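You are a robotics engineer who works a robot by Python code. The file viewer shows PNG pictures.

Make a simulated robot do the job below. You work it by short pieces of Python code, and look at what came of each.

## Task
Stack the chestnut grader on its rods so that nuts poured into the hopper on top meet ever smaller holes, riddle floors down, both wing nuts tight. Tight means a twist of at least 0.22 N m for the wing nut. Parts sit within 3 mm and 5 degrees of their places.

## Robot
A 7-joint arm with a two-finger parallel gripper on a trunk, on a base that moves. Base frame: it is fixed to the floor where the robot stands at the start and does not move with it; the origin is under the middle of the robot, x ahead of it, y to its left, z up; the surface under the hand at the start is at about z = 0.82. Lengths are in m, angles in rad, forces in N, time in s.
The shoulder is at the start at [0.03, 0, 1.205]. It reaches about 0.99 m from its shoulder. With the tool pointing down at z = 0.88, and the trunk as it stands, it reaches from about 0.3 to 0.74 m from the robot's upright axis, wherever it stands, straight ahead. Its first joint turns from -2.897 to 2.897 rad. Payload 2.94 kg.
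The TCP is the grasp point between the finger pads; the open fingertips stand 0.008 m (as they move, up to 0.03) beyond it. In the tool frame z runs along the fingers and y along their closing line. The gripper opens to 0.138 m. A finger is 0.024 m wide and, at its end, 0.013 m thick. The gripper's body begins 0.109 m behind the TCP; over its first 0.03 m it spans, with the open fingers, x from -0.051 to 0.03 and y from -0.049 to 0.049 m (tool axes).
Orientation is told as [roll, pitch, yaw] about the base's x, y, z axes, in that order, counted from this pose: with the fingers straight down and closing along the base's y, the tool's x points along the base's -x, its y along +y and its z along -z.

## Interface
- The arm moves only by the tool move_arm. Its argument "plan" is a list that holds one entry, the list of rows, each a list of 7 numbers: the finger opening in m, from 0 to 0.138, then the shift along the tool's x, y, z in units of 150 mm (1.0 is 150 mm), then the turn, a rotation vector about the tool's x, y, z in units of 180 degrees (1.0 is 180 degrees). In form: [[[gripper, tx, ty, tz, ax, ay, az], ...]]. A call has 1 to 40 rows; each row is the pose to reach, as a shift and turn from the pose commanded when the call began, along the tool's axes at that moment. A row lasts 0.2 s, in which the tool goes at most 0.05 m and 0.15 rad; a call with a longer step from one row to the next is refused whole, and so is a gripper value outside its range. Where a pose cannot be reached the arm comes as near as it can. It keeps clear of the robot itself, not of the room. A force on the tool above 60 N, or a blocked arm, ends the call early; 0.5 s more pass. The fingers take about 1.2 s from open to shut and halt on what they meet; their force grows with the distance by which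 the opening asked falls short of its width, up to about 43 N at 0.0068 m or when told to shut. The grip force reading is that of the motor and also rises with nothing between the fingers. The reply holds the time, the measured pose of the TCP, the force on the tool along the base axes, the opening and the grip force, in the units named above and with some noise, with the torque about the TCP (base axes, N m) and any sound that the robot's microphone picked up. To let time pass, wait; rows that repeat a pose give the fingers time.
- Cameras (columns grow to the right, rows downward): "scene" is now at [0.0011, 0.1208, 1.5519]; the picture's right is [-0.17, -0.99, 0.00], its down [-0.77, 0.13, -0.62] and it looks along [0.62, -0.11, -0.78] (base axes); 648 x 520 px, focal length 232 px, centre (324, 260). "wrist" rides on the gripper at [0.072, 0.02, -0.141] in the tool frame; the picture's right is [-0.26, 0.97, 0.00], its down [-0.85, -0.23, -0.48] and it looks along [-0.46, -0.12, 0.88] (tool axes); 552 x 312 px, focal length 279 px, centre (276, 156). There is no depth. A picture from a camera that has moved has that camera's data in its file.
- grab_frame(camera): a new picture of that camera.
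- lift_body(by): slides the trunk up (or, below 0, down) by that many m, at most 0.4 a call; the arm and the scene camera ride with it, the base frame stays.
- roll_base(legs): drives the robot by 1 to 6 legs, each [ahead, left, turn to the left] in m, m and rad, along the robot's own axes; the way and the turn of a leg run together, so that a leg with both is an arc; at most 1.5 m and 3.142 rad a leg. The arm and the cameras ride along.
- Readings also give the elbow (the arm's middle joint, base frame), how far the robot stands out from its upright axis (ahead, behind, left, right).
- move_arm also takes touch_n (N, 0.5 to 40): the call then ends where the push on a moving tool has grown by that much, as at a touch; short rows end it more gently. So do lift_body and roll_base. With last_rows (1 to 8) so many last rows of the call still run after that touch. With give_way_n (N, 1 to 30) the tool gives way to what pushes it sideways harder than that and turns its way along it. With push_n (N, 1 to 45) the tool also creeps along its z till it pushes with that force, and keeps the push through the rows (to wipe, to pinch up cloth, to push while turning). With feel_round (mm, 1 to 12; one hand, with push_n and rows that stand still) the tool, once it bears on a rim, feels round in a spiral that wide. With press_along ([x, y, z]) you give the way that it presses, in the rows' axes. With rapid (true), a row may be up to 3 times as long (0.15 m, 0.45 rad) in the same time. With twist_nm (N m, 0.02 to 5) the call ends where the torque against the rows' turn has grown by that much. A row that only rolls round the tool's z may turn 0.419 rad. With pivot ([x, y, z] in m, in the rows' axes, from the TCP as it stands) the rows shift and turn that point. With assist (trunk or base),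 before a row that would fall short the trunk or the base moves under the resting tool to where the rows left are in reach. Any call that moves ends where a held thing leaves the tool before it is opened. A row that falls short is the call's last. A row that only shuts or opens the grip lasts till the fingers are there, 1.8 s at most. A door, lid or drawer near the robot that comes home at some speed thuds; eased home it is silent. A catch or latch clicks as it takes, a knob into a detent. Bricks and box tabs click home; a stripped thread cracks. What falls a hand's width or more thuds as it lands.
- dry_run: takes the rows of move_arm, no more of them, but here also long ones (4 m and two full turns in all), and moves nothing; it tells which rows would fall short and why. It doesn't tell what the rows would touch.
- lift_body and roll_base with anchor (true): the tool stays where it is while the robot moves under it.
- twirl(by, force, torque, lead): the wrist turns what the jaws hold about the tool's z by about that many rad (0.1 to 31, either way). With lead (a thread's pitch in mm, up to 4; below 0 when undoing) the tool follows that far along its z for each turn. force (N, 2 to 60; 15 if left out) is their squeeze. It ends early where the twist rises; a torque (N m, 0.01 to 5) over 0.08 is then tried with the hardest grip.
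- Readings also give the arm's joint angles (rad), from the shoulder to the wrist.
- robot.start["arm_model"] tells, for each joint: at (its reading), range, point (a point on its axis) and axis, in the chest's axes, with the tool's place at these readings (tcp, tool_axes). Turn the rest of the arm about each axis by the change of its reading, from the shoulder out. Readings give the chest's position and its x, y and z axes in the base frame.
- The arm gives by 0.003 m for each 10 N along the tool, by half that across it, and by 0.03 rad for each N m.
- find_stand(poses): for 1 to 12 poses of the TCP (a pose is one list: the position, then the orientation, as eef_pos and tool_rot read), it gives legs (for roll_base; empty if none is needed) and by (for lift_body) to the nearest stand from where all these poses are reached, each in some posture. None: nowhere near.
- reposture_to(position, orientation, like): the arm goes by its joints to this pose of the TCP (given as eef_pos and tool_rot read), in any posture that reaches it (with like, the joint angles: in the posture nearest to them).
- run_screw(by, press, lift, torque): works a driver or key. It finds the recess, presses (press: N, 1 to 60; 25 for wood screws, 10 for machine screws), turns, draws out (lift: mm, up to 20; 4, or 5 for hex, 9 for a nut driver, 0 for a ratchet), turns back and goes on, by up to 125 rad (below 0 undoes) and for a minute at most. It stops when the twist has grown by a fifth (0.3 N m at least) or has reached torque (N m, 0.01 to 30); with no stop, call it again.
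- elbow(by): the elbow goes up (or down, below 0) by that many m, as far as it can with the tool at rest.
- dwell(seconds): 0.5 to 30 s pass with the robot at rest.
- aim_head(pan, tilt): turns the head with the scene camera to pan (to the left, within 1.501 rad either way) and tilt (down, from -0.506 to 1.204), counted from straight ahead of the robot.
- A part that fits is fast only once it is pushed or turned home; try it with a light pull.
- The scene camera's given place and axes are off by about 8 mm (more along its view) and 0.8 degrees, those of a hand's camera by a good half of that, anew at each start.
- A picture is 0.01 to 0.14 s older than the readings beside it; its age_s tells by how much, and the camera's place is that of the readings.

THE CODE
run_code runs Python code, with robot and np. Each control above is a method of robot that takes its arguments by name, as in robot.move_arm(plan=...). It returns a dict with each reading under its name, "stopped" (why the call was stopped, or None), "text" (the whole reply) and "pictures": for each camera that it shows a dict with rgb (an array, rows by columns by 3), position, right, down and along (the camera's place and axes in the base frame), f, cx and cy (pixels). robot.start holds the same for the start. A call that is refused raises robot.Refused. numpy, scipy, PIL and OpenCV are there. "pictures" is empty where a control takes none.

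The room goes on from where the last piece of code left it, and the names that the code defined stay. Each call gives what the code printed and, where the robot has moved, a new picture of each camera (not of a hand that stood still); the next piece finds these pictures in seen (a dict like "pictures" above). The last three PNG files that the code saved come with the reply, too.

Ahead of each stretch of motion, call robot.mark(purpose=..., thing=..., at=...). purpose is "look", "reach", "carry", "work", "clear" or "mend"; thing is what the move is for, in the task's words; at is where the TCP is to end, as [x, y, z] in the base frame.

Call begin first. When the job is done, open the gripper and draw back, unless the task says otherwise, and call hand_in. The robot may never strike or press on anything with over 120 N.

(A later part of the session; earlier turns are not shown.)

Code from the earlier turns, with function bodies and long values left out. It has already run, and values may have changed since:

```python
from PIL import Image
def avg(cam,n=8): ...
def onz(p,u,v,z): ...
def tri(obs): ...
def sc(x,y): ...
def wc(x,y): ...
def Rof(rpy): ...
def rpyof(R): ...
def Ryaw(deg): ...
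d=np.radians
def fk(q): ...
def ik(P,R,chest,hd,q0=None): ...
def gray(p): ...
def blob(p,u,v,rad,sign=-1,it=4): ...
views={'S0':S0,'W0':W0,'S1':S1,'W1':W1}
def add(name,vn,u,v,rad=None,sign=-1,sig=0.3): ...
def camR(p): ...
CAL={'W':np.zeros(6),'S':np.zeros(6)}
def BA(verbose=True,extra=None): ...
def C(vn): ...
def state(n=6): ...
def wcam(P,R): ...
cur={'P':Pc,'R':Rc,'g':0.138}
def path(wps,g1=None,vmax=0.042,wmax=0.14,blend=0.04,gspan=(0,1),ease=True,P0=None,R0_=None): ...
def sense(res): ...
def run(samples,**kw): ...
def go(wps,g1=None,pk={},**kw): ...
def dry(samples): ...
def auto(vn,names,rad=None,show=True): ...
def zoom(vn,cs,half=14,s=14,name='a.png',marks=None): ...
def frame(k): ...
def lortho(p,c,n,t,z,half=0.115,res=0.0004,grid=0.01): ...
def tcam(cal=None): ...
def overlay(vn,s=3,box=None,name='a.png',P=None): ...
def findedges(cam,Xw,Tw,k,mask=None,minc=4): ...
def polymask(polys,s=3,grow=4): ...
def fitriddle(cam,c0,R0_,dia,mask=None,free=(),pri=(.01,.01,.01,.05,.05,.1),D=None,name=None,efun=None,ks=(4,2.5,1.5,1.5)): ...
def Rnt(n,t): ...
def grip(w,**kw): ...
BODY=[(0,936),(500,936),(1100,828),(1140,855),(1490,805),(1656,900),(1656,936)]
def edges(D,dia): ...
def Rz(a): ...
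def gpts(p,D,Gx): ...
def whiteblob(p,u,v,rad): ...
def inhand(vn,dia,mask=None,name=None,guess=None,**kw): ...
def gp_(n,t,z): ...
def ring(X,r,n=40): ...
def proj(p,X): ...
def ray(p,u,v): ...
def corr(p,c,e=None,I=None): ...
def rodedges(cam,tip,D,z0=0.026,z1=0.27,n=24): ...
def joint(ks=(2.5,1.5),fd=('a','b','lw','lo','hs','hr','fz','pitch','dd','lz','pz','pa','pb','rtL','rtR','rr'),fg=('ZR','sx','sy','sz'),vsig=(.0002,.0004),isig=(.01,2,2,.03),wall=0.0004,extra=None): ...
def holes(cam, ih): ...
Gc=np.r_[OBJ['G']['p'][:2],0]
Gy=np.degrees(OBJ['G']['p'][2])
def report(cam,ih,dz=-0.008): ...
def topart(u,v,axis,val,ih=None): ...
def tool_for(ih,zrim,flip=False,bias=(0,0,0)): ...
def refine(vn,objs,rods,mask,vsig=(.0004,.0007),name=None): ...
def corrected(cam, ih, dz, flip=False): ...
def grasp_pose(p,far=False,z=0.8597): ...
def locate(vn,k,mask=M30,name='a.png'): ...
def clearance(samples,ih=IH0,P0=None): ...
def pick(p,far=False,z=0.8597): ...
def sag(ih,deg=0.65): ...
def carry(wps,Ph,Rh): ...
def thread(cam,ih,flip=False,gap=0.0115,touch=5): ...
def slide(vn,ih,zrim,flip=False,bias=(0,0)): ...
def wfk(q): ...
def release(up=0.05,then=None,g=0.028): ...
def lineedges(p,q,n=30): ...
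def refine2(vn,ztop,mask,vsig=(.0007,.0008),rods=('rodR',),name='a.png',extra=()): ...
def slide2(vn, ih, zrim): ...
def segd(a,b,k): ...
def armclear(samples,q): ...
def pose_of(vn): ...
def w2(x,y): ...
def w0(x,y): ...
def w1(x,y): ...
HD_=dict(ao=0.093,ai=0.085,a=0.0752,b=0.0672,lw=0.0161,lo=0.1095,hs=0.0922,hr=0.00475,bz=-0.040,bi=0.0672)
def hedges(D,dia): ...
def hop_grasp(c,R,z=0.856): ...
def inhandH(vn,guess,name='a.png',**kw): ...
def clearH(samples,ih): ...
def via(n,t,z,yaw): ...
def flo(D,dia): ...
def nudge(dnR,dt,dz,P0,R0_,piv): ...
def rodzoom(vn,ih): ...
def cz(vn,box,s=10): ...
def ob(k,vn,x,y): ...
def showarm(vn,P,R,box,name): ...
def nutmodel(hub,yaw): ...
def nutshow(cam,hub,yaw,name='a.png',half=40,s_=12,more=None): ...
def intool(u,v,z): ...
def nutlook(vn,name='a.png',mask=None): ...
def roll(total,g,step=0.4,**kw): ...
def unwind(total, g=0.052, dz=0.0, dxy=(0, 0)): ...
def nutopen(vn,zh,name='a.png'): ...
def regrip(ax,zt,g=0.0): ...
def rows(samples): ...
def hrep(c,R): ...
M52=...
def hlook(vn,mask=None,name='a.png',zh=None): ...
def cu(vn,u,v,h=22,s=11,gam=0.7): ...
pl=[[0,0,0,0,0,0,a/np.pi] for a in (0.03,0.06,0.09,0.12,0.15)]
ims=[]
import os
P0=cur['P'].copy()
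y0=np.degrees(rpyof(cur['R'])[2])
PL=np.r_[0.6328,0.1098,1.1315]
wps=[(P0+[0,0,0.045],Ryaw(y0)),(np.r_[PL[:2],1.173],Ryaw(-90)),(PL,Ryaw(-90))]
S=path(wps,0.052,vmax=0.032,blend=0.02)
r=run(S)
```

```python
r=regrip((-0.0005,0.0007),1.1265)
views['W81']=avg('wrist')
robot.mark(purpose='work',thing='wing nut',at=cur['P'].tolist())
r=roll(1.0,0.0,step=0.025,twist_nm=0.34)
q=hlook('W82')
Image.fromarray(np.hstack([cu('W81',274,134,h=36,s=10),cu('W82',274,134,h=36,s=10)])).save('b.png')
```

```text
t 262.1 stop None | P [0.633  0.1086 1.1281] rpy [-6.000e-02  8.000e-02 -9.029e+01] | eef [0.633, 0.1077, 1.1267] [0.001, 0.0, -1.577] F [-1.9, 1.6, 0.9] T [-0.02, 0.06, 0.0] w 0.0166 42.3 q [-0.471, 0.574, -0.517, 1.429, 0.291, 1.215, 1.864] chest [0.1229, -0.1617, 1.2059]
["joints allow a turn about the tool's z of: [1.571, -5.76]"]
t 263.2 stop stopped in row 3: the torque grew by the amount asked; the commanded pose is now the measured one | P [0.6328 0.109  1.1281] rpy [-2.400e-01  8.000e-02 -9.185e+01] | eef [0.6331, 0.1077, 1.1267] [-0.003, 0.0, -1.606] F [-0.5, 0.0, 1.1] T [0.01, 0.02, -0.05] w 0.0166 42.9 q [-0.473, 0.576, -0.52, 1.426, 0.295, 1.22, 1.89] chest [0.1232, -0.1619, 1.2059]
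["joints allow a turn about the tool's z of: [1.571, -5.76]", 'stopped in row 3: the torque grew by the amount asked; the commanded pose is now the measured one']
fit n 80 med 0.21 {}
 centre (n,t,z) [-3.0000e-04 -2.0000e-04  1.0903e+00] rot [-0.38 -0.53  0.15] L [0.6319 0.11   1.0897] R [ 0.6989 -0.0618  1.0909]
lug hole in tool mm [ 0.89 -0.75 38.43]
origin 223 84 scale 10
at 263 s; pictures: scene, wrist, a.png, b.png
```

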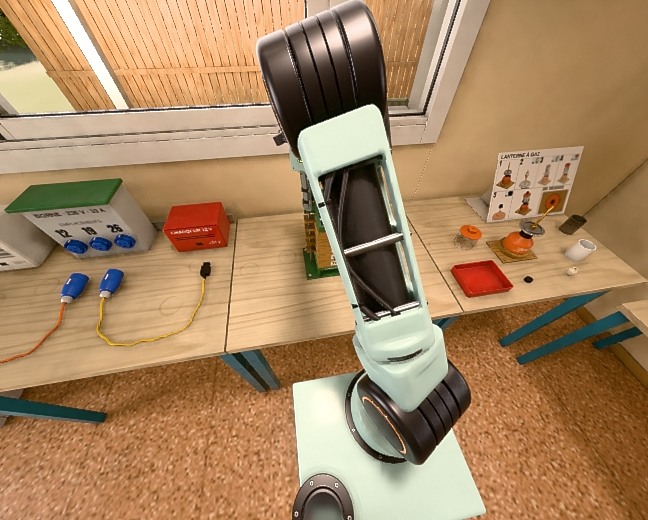

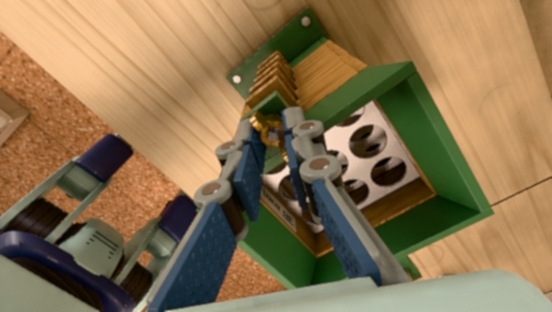

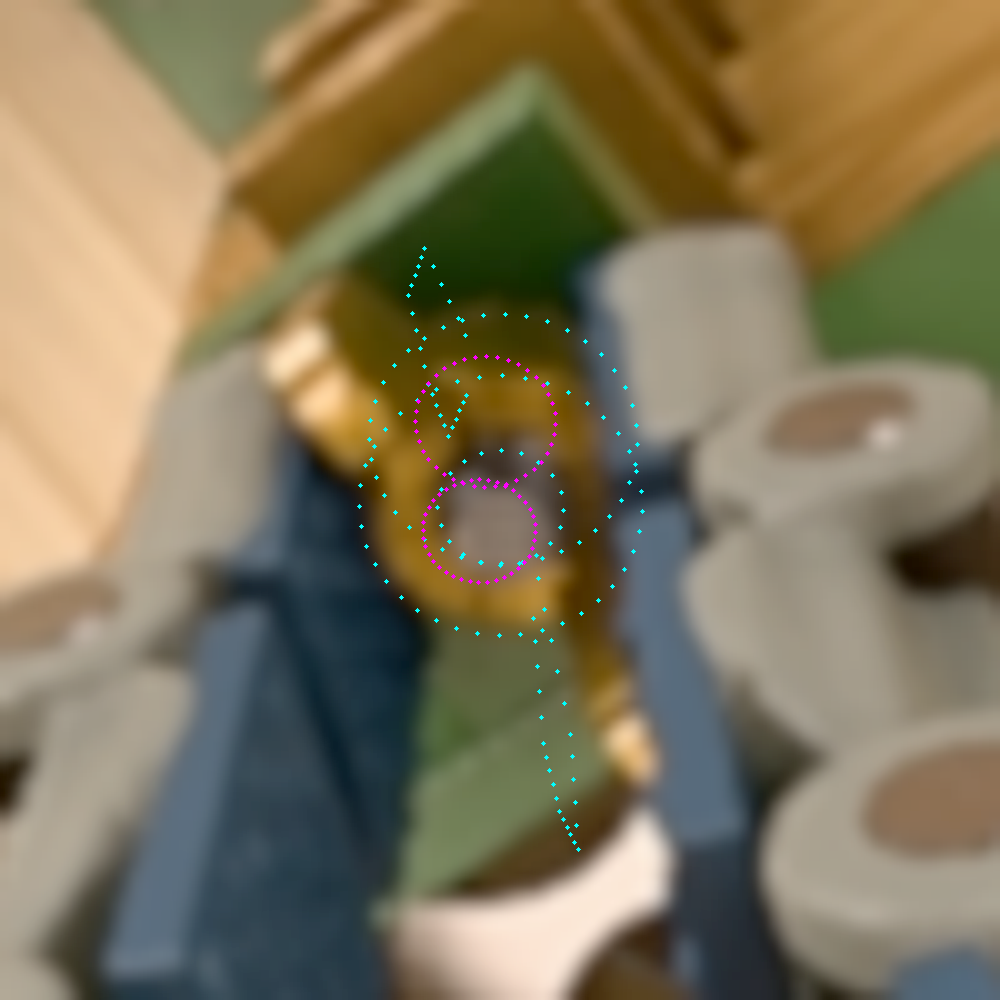

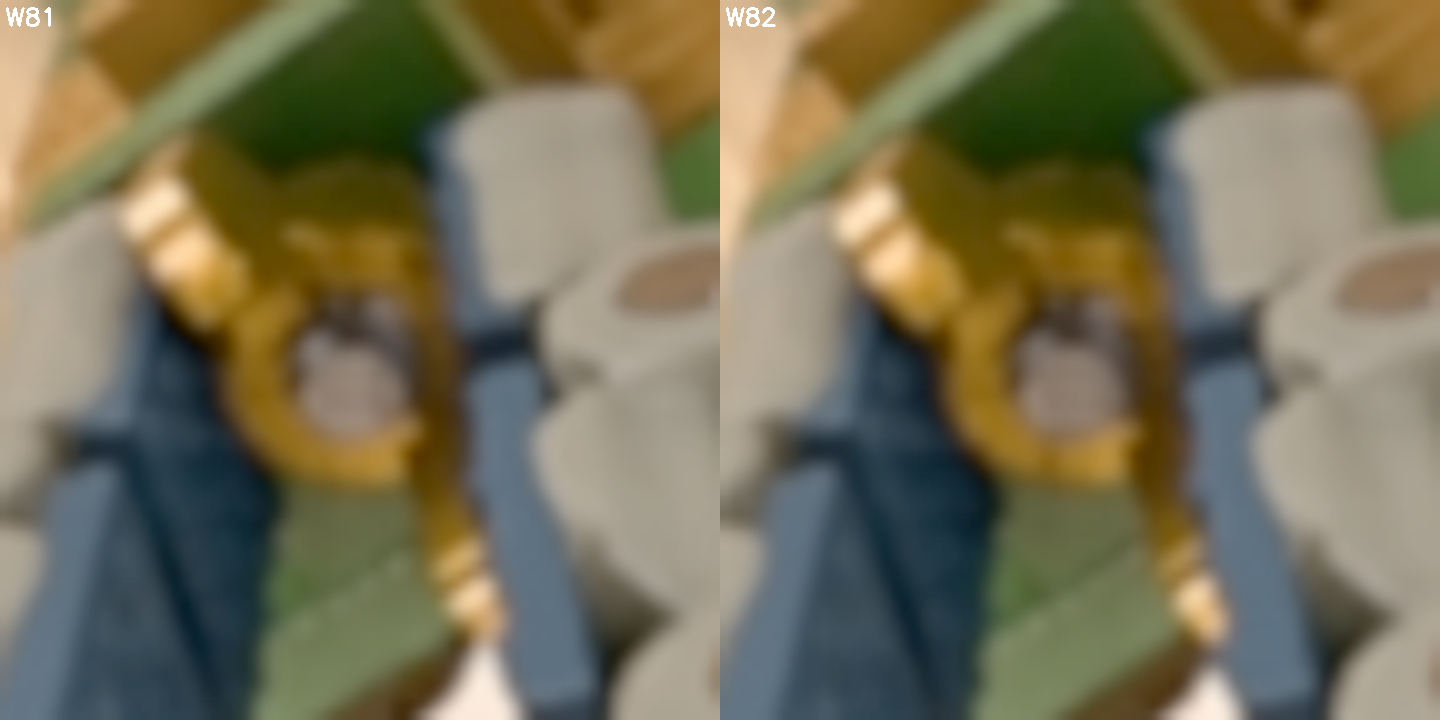

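```python
Pe=np.r_[0.49,0.20,1.20]
robot.mark(purpose='clear',thing='wing nut',at=Pe.tolist())
r=robot.move_arm(plan=[[[0.044,0,0,0,0,0,0]]]);cur['g']=0.044;sense(r)
P0=cur['P'].copy();y0=np.degrees(rpyof(cur['R'])[2])
S=path([(P0+[0,0,0.05],Ryaw(y0)),(Pe,Ryaw(y0))],0.09,vmax=0.04,blend=0.025,gspan=(0.3,1))
r=run(S)
views['W83']=avg('wrist');Image.fromarray(views['W83']['rgb']).resize((1656,936),Image.BICUBIC).save('a.png')
im=avg('scene')['rgb'].astype(np.uint8);Image.fromarray(im[165:290,280:405]).resize((1000,1000),Image.BICUBIC).save('b.png')
```

```text
t 263.8 stop None | P [0.6328 0.109  1.1282] rpy [-2.200e-01  8.000e-02 -9.185e+01] | eef [0.6331, 0.1077, 1.1268] [-0.003, 0.0, -1.606] F [0.3, 0.3, -0.9] T [-0.01, -0.04, 0.01] w 0.0442 0.1 q [-0.473, 0.576, -0.52, 1.426, 0.295, 1.22, 1.89] chest [0.1232, -0.1619, 1.2059]
['mean force: [0.06, 0.07, 0.07]', "joints allow a turn about the tool's z of: [1.571, -5.76]"]
t 265.6 stop None | P [0.4913 0.1996 1.1983] rpy [ 1.00e-01 -5.00e-02 -9.19e+01] | eef [0.4917, 0.1994, 1.1988] [0.003, 0.0, -1.606] F [-0.8, 0.9, -0.1] T [0.0, 0.0, -0.01] w 0.0902 0.0 q [-0.819, 0.339, -0.494, 1.552, 0.164, 1.292, 2.274] chest [0.1233, -0.162, 1.2059]
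["joints allow a turn about the tool's z of: [1.396, -5.585]"]
at 266 s; pictures: scene, wrist, a.png, b.png
```

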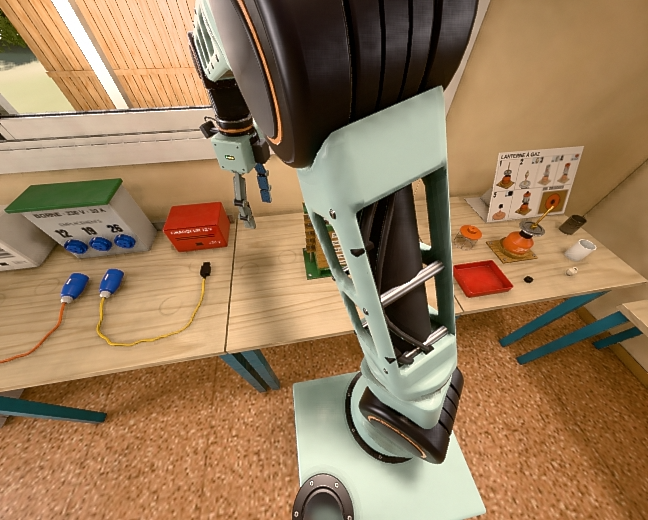

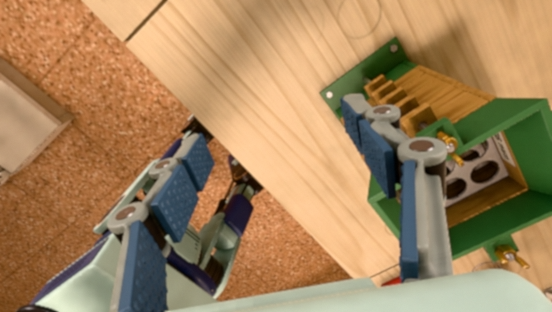

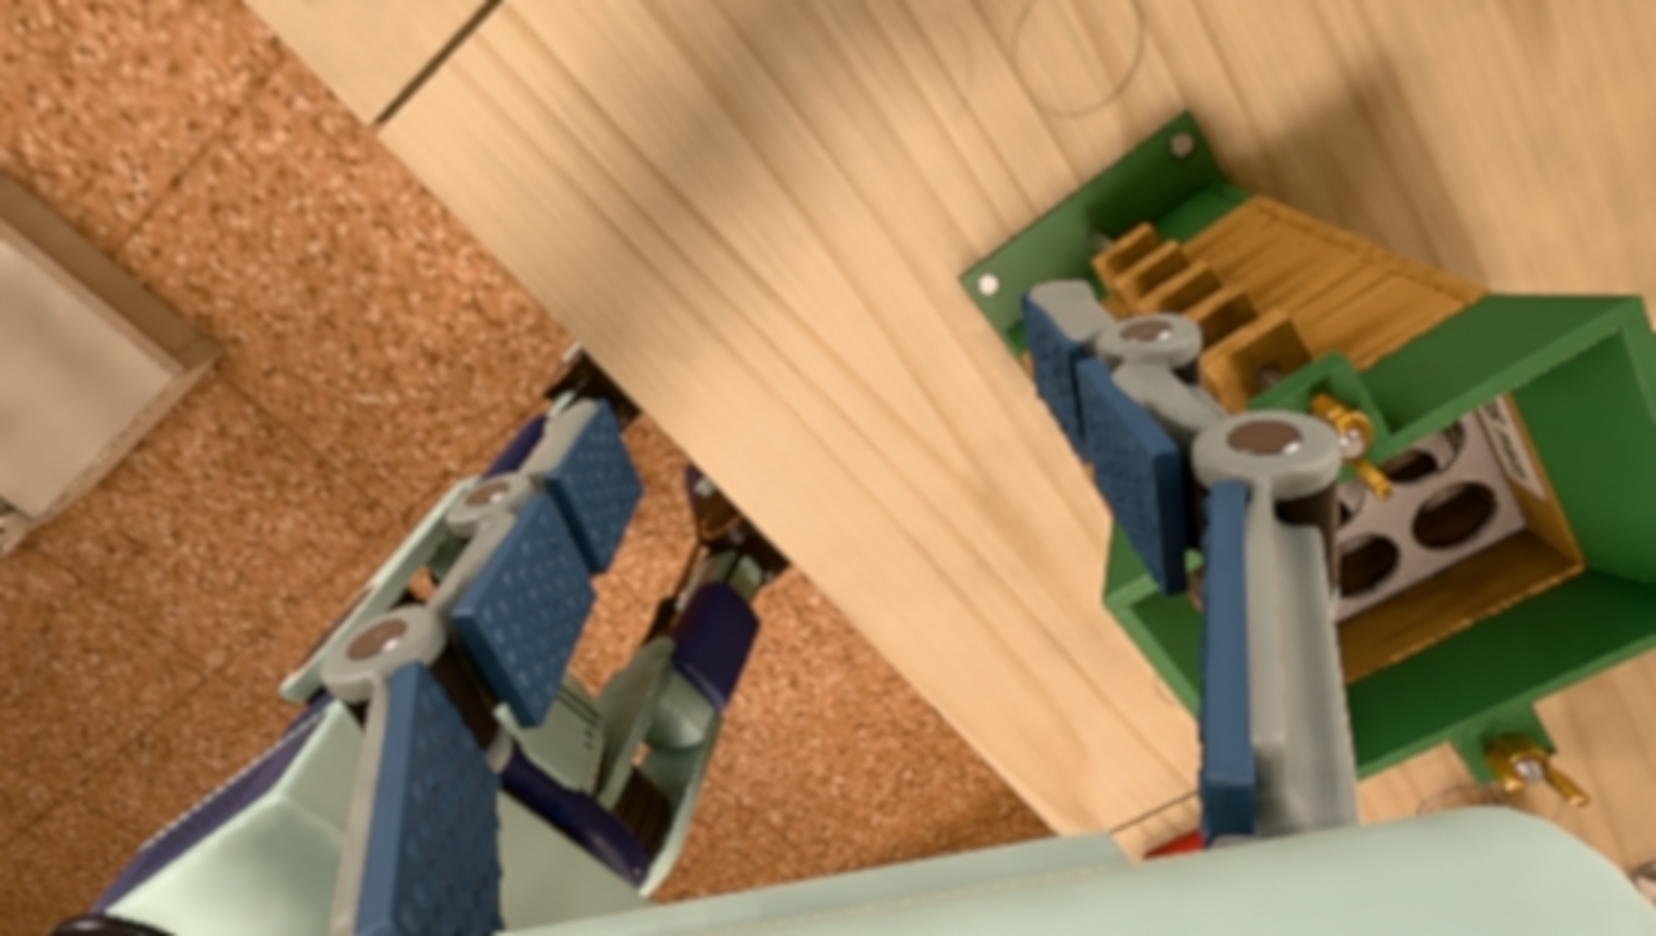

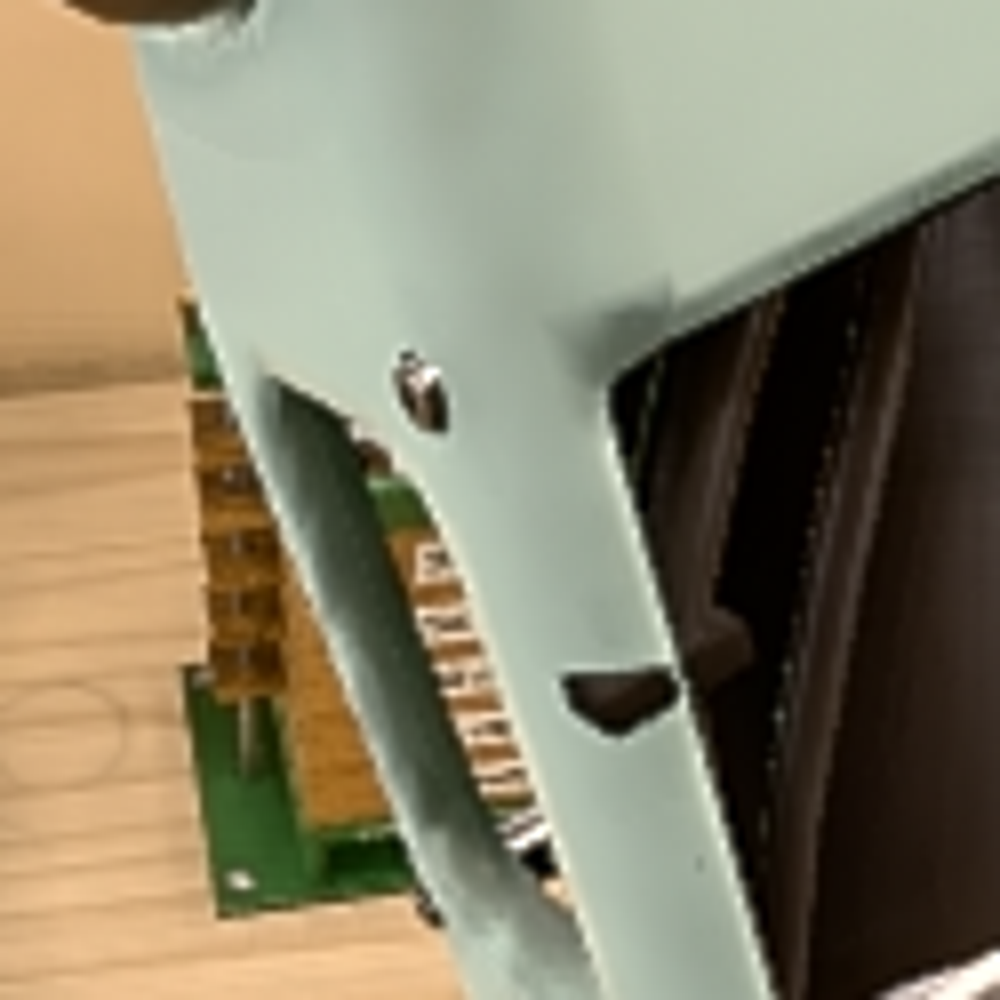

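```python
cm=corr(views['W83'],CAL['W'])
Mf=polymask([[(1010,280),(1100,275),(1125,310),(1205,315),(1215,390),(1345,410),(1365,840),(1190,850),(1190,600),(1080,480),(1020,360)],BODY])
c,R,_=fitriddle(cm,np.r_[Gc[:2],1.0895],Rz(d(Gy)),None,Mf,D=HD_,efun=hedges,pri=(.004,.004,.004,.03,.03,.02),ks=(3,2.5,1.5,1.5));hrep(c,R)
ims=[]
for s_,yw in ((1,-66.5),(-1,-33)):
    nutshow(cm,c+R@[0,s_*.0922,0.0105],yw,half=30,s_=11,name='t.png');ims.append(np.array(Image.open('t.png')))
os.remove('t.png');Image.fromarray(np.hstack(ims)).save('a.png')
```

```text
fit n 98 med 0.15 {}
 centre (n,t,z) [ 0.002  -0.0034  1.0881] rot [-0.28  0.25  0.06] L [0.6353 0.1079 1.0877] R [ 0.702  -0.064   1.0886]
origin 416 116 scale 11
origin 477 225 scale 11
at 266 s; pictures: a.png
```

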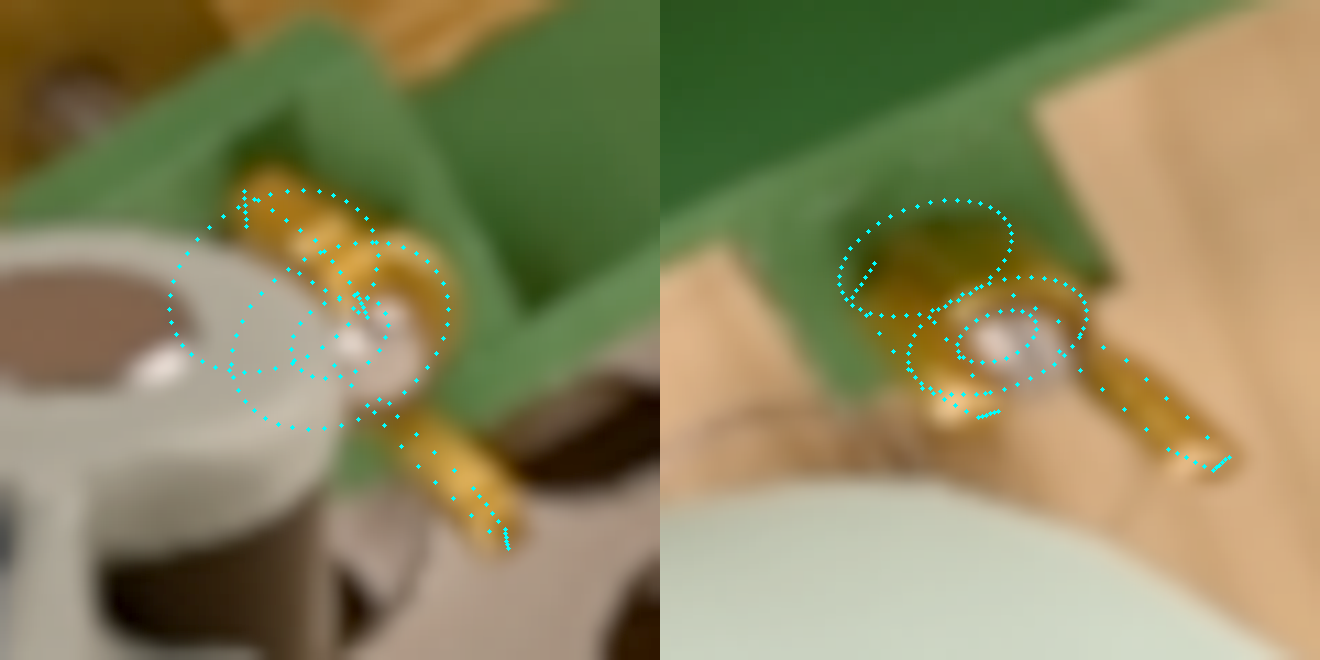

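Request:
hand_in()

```text
Handed in.
```

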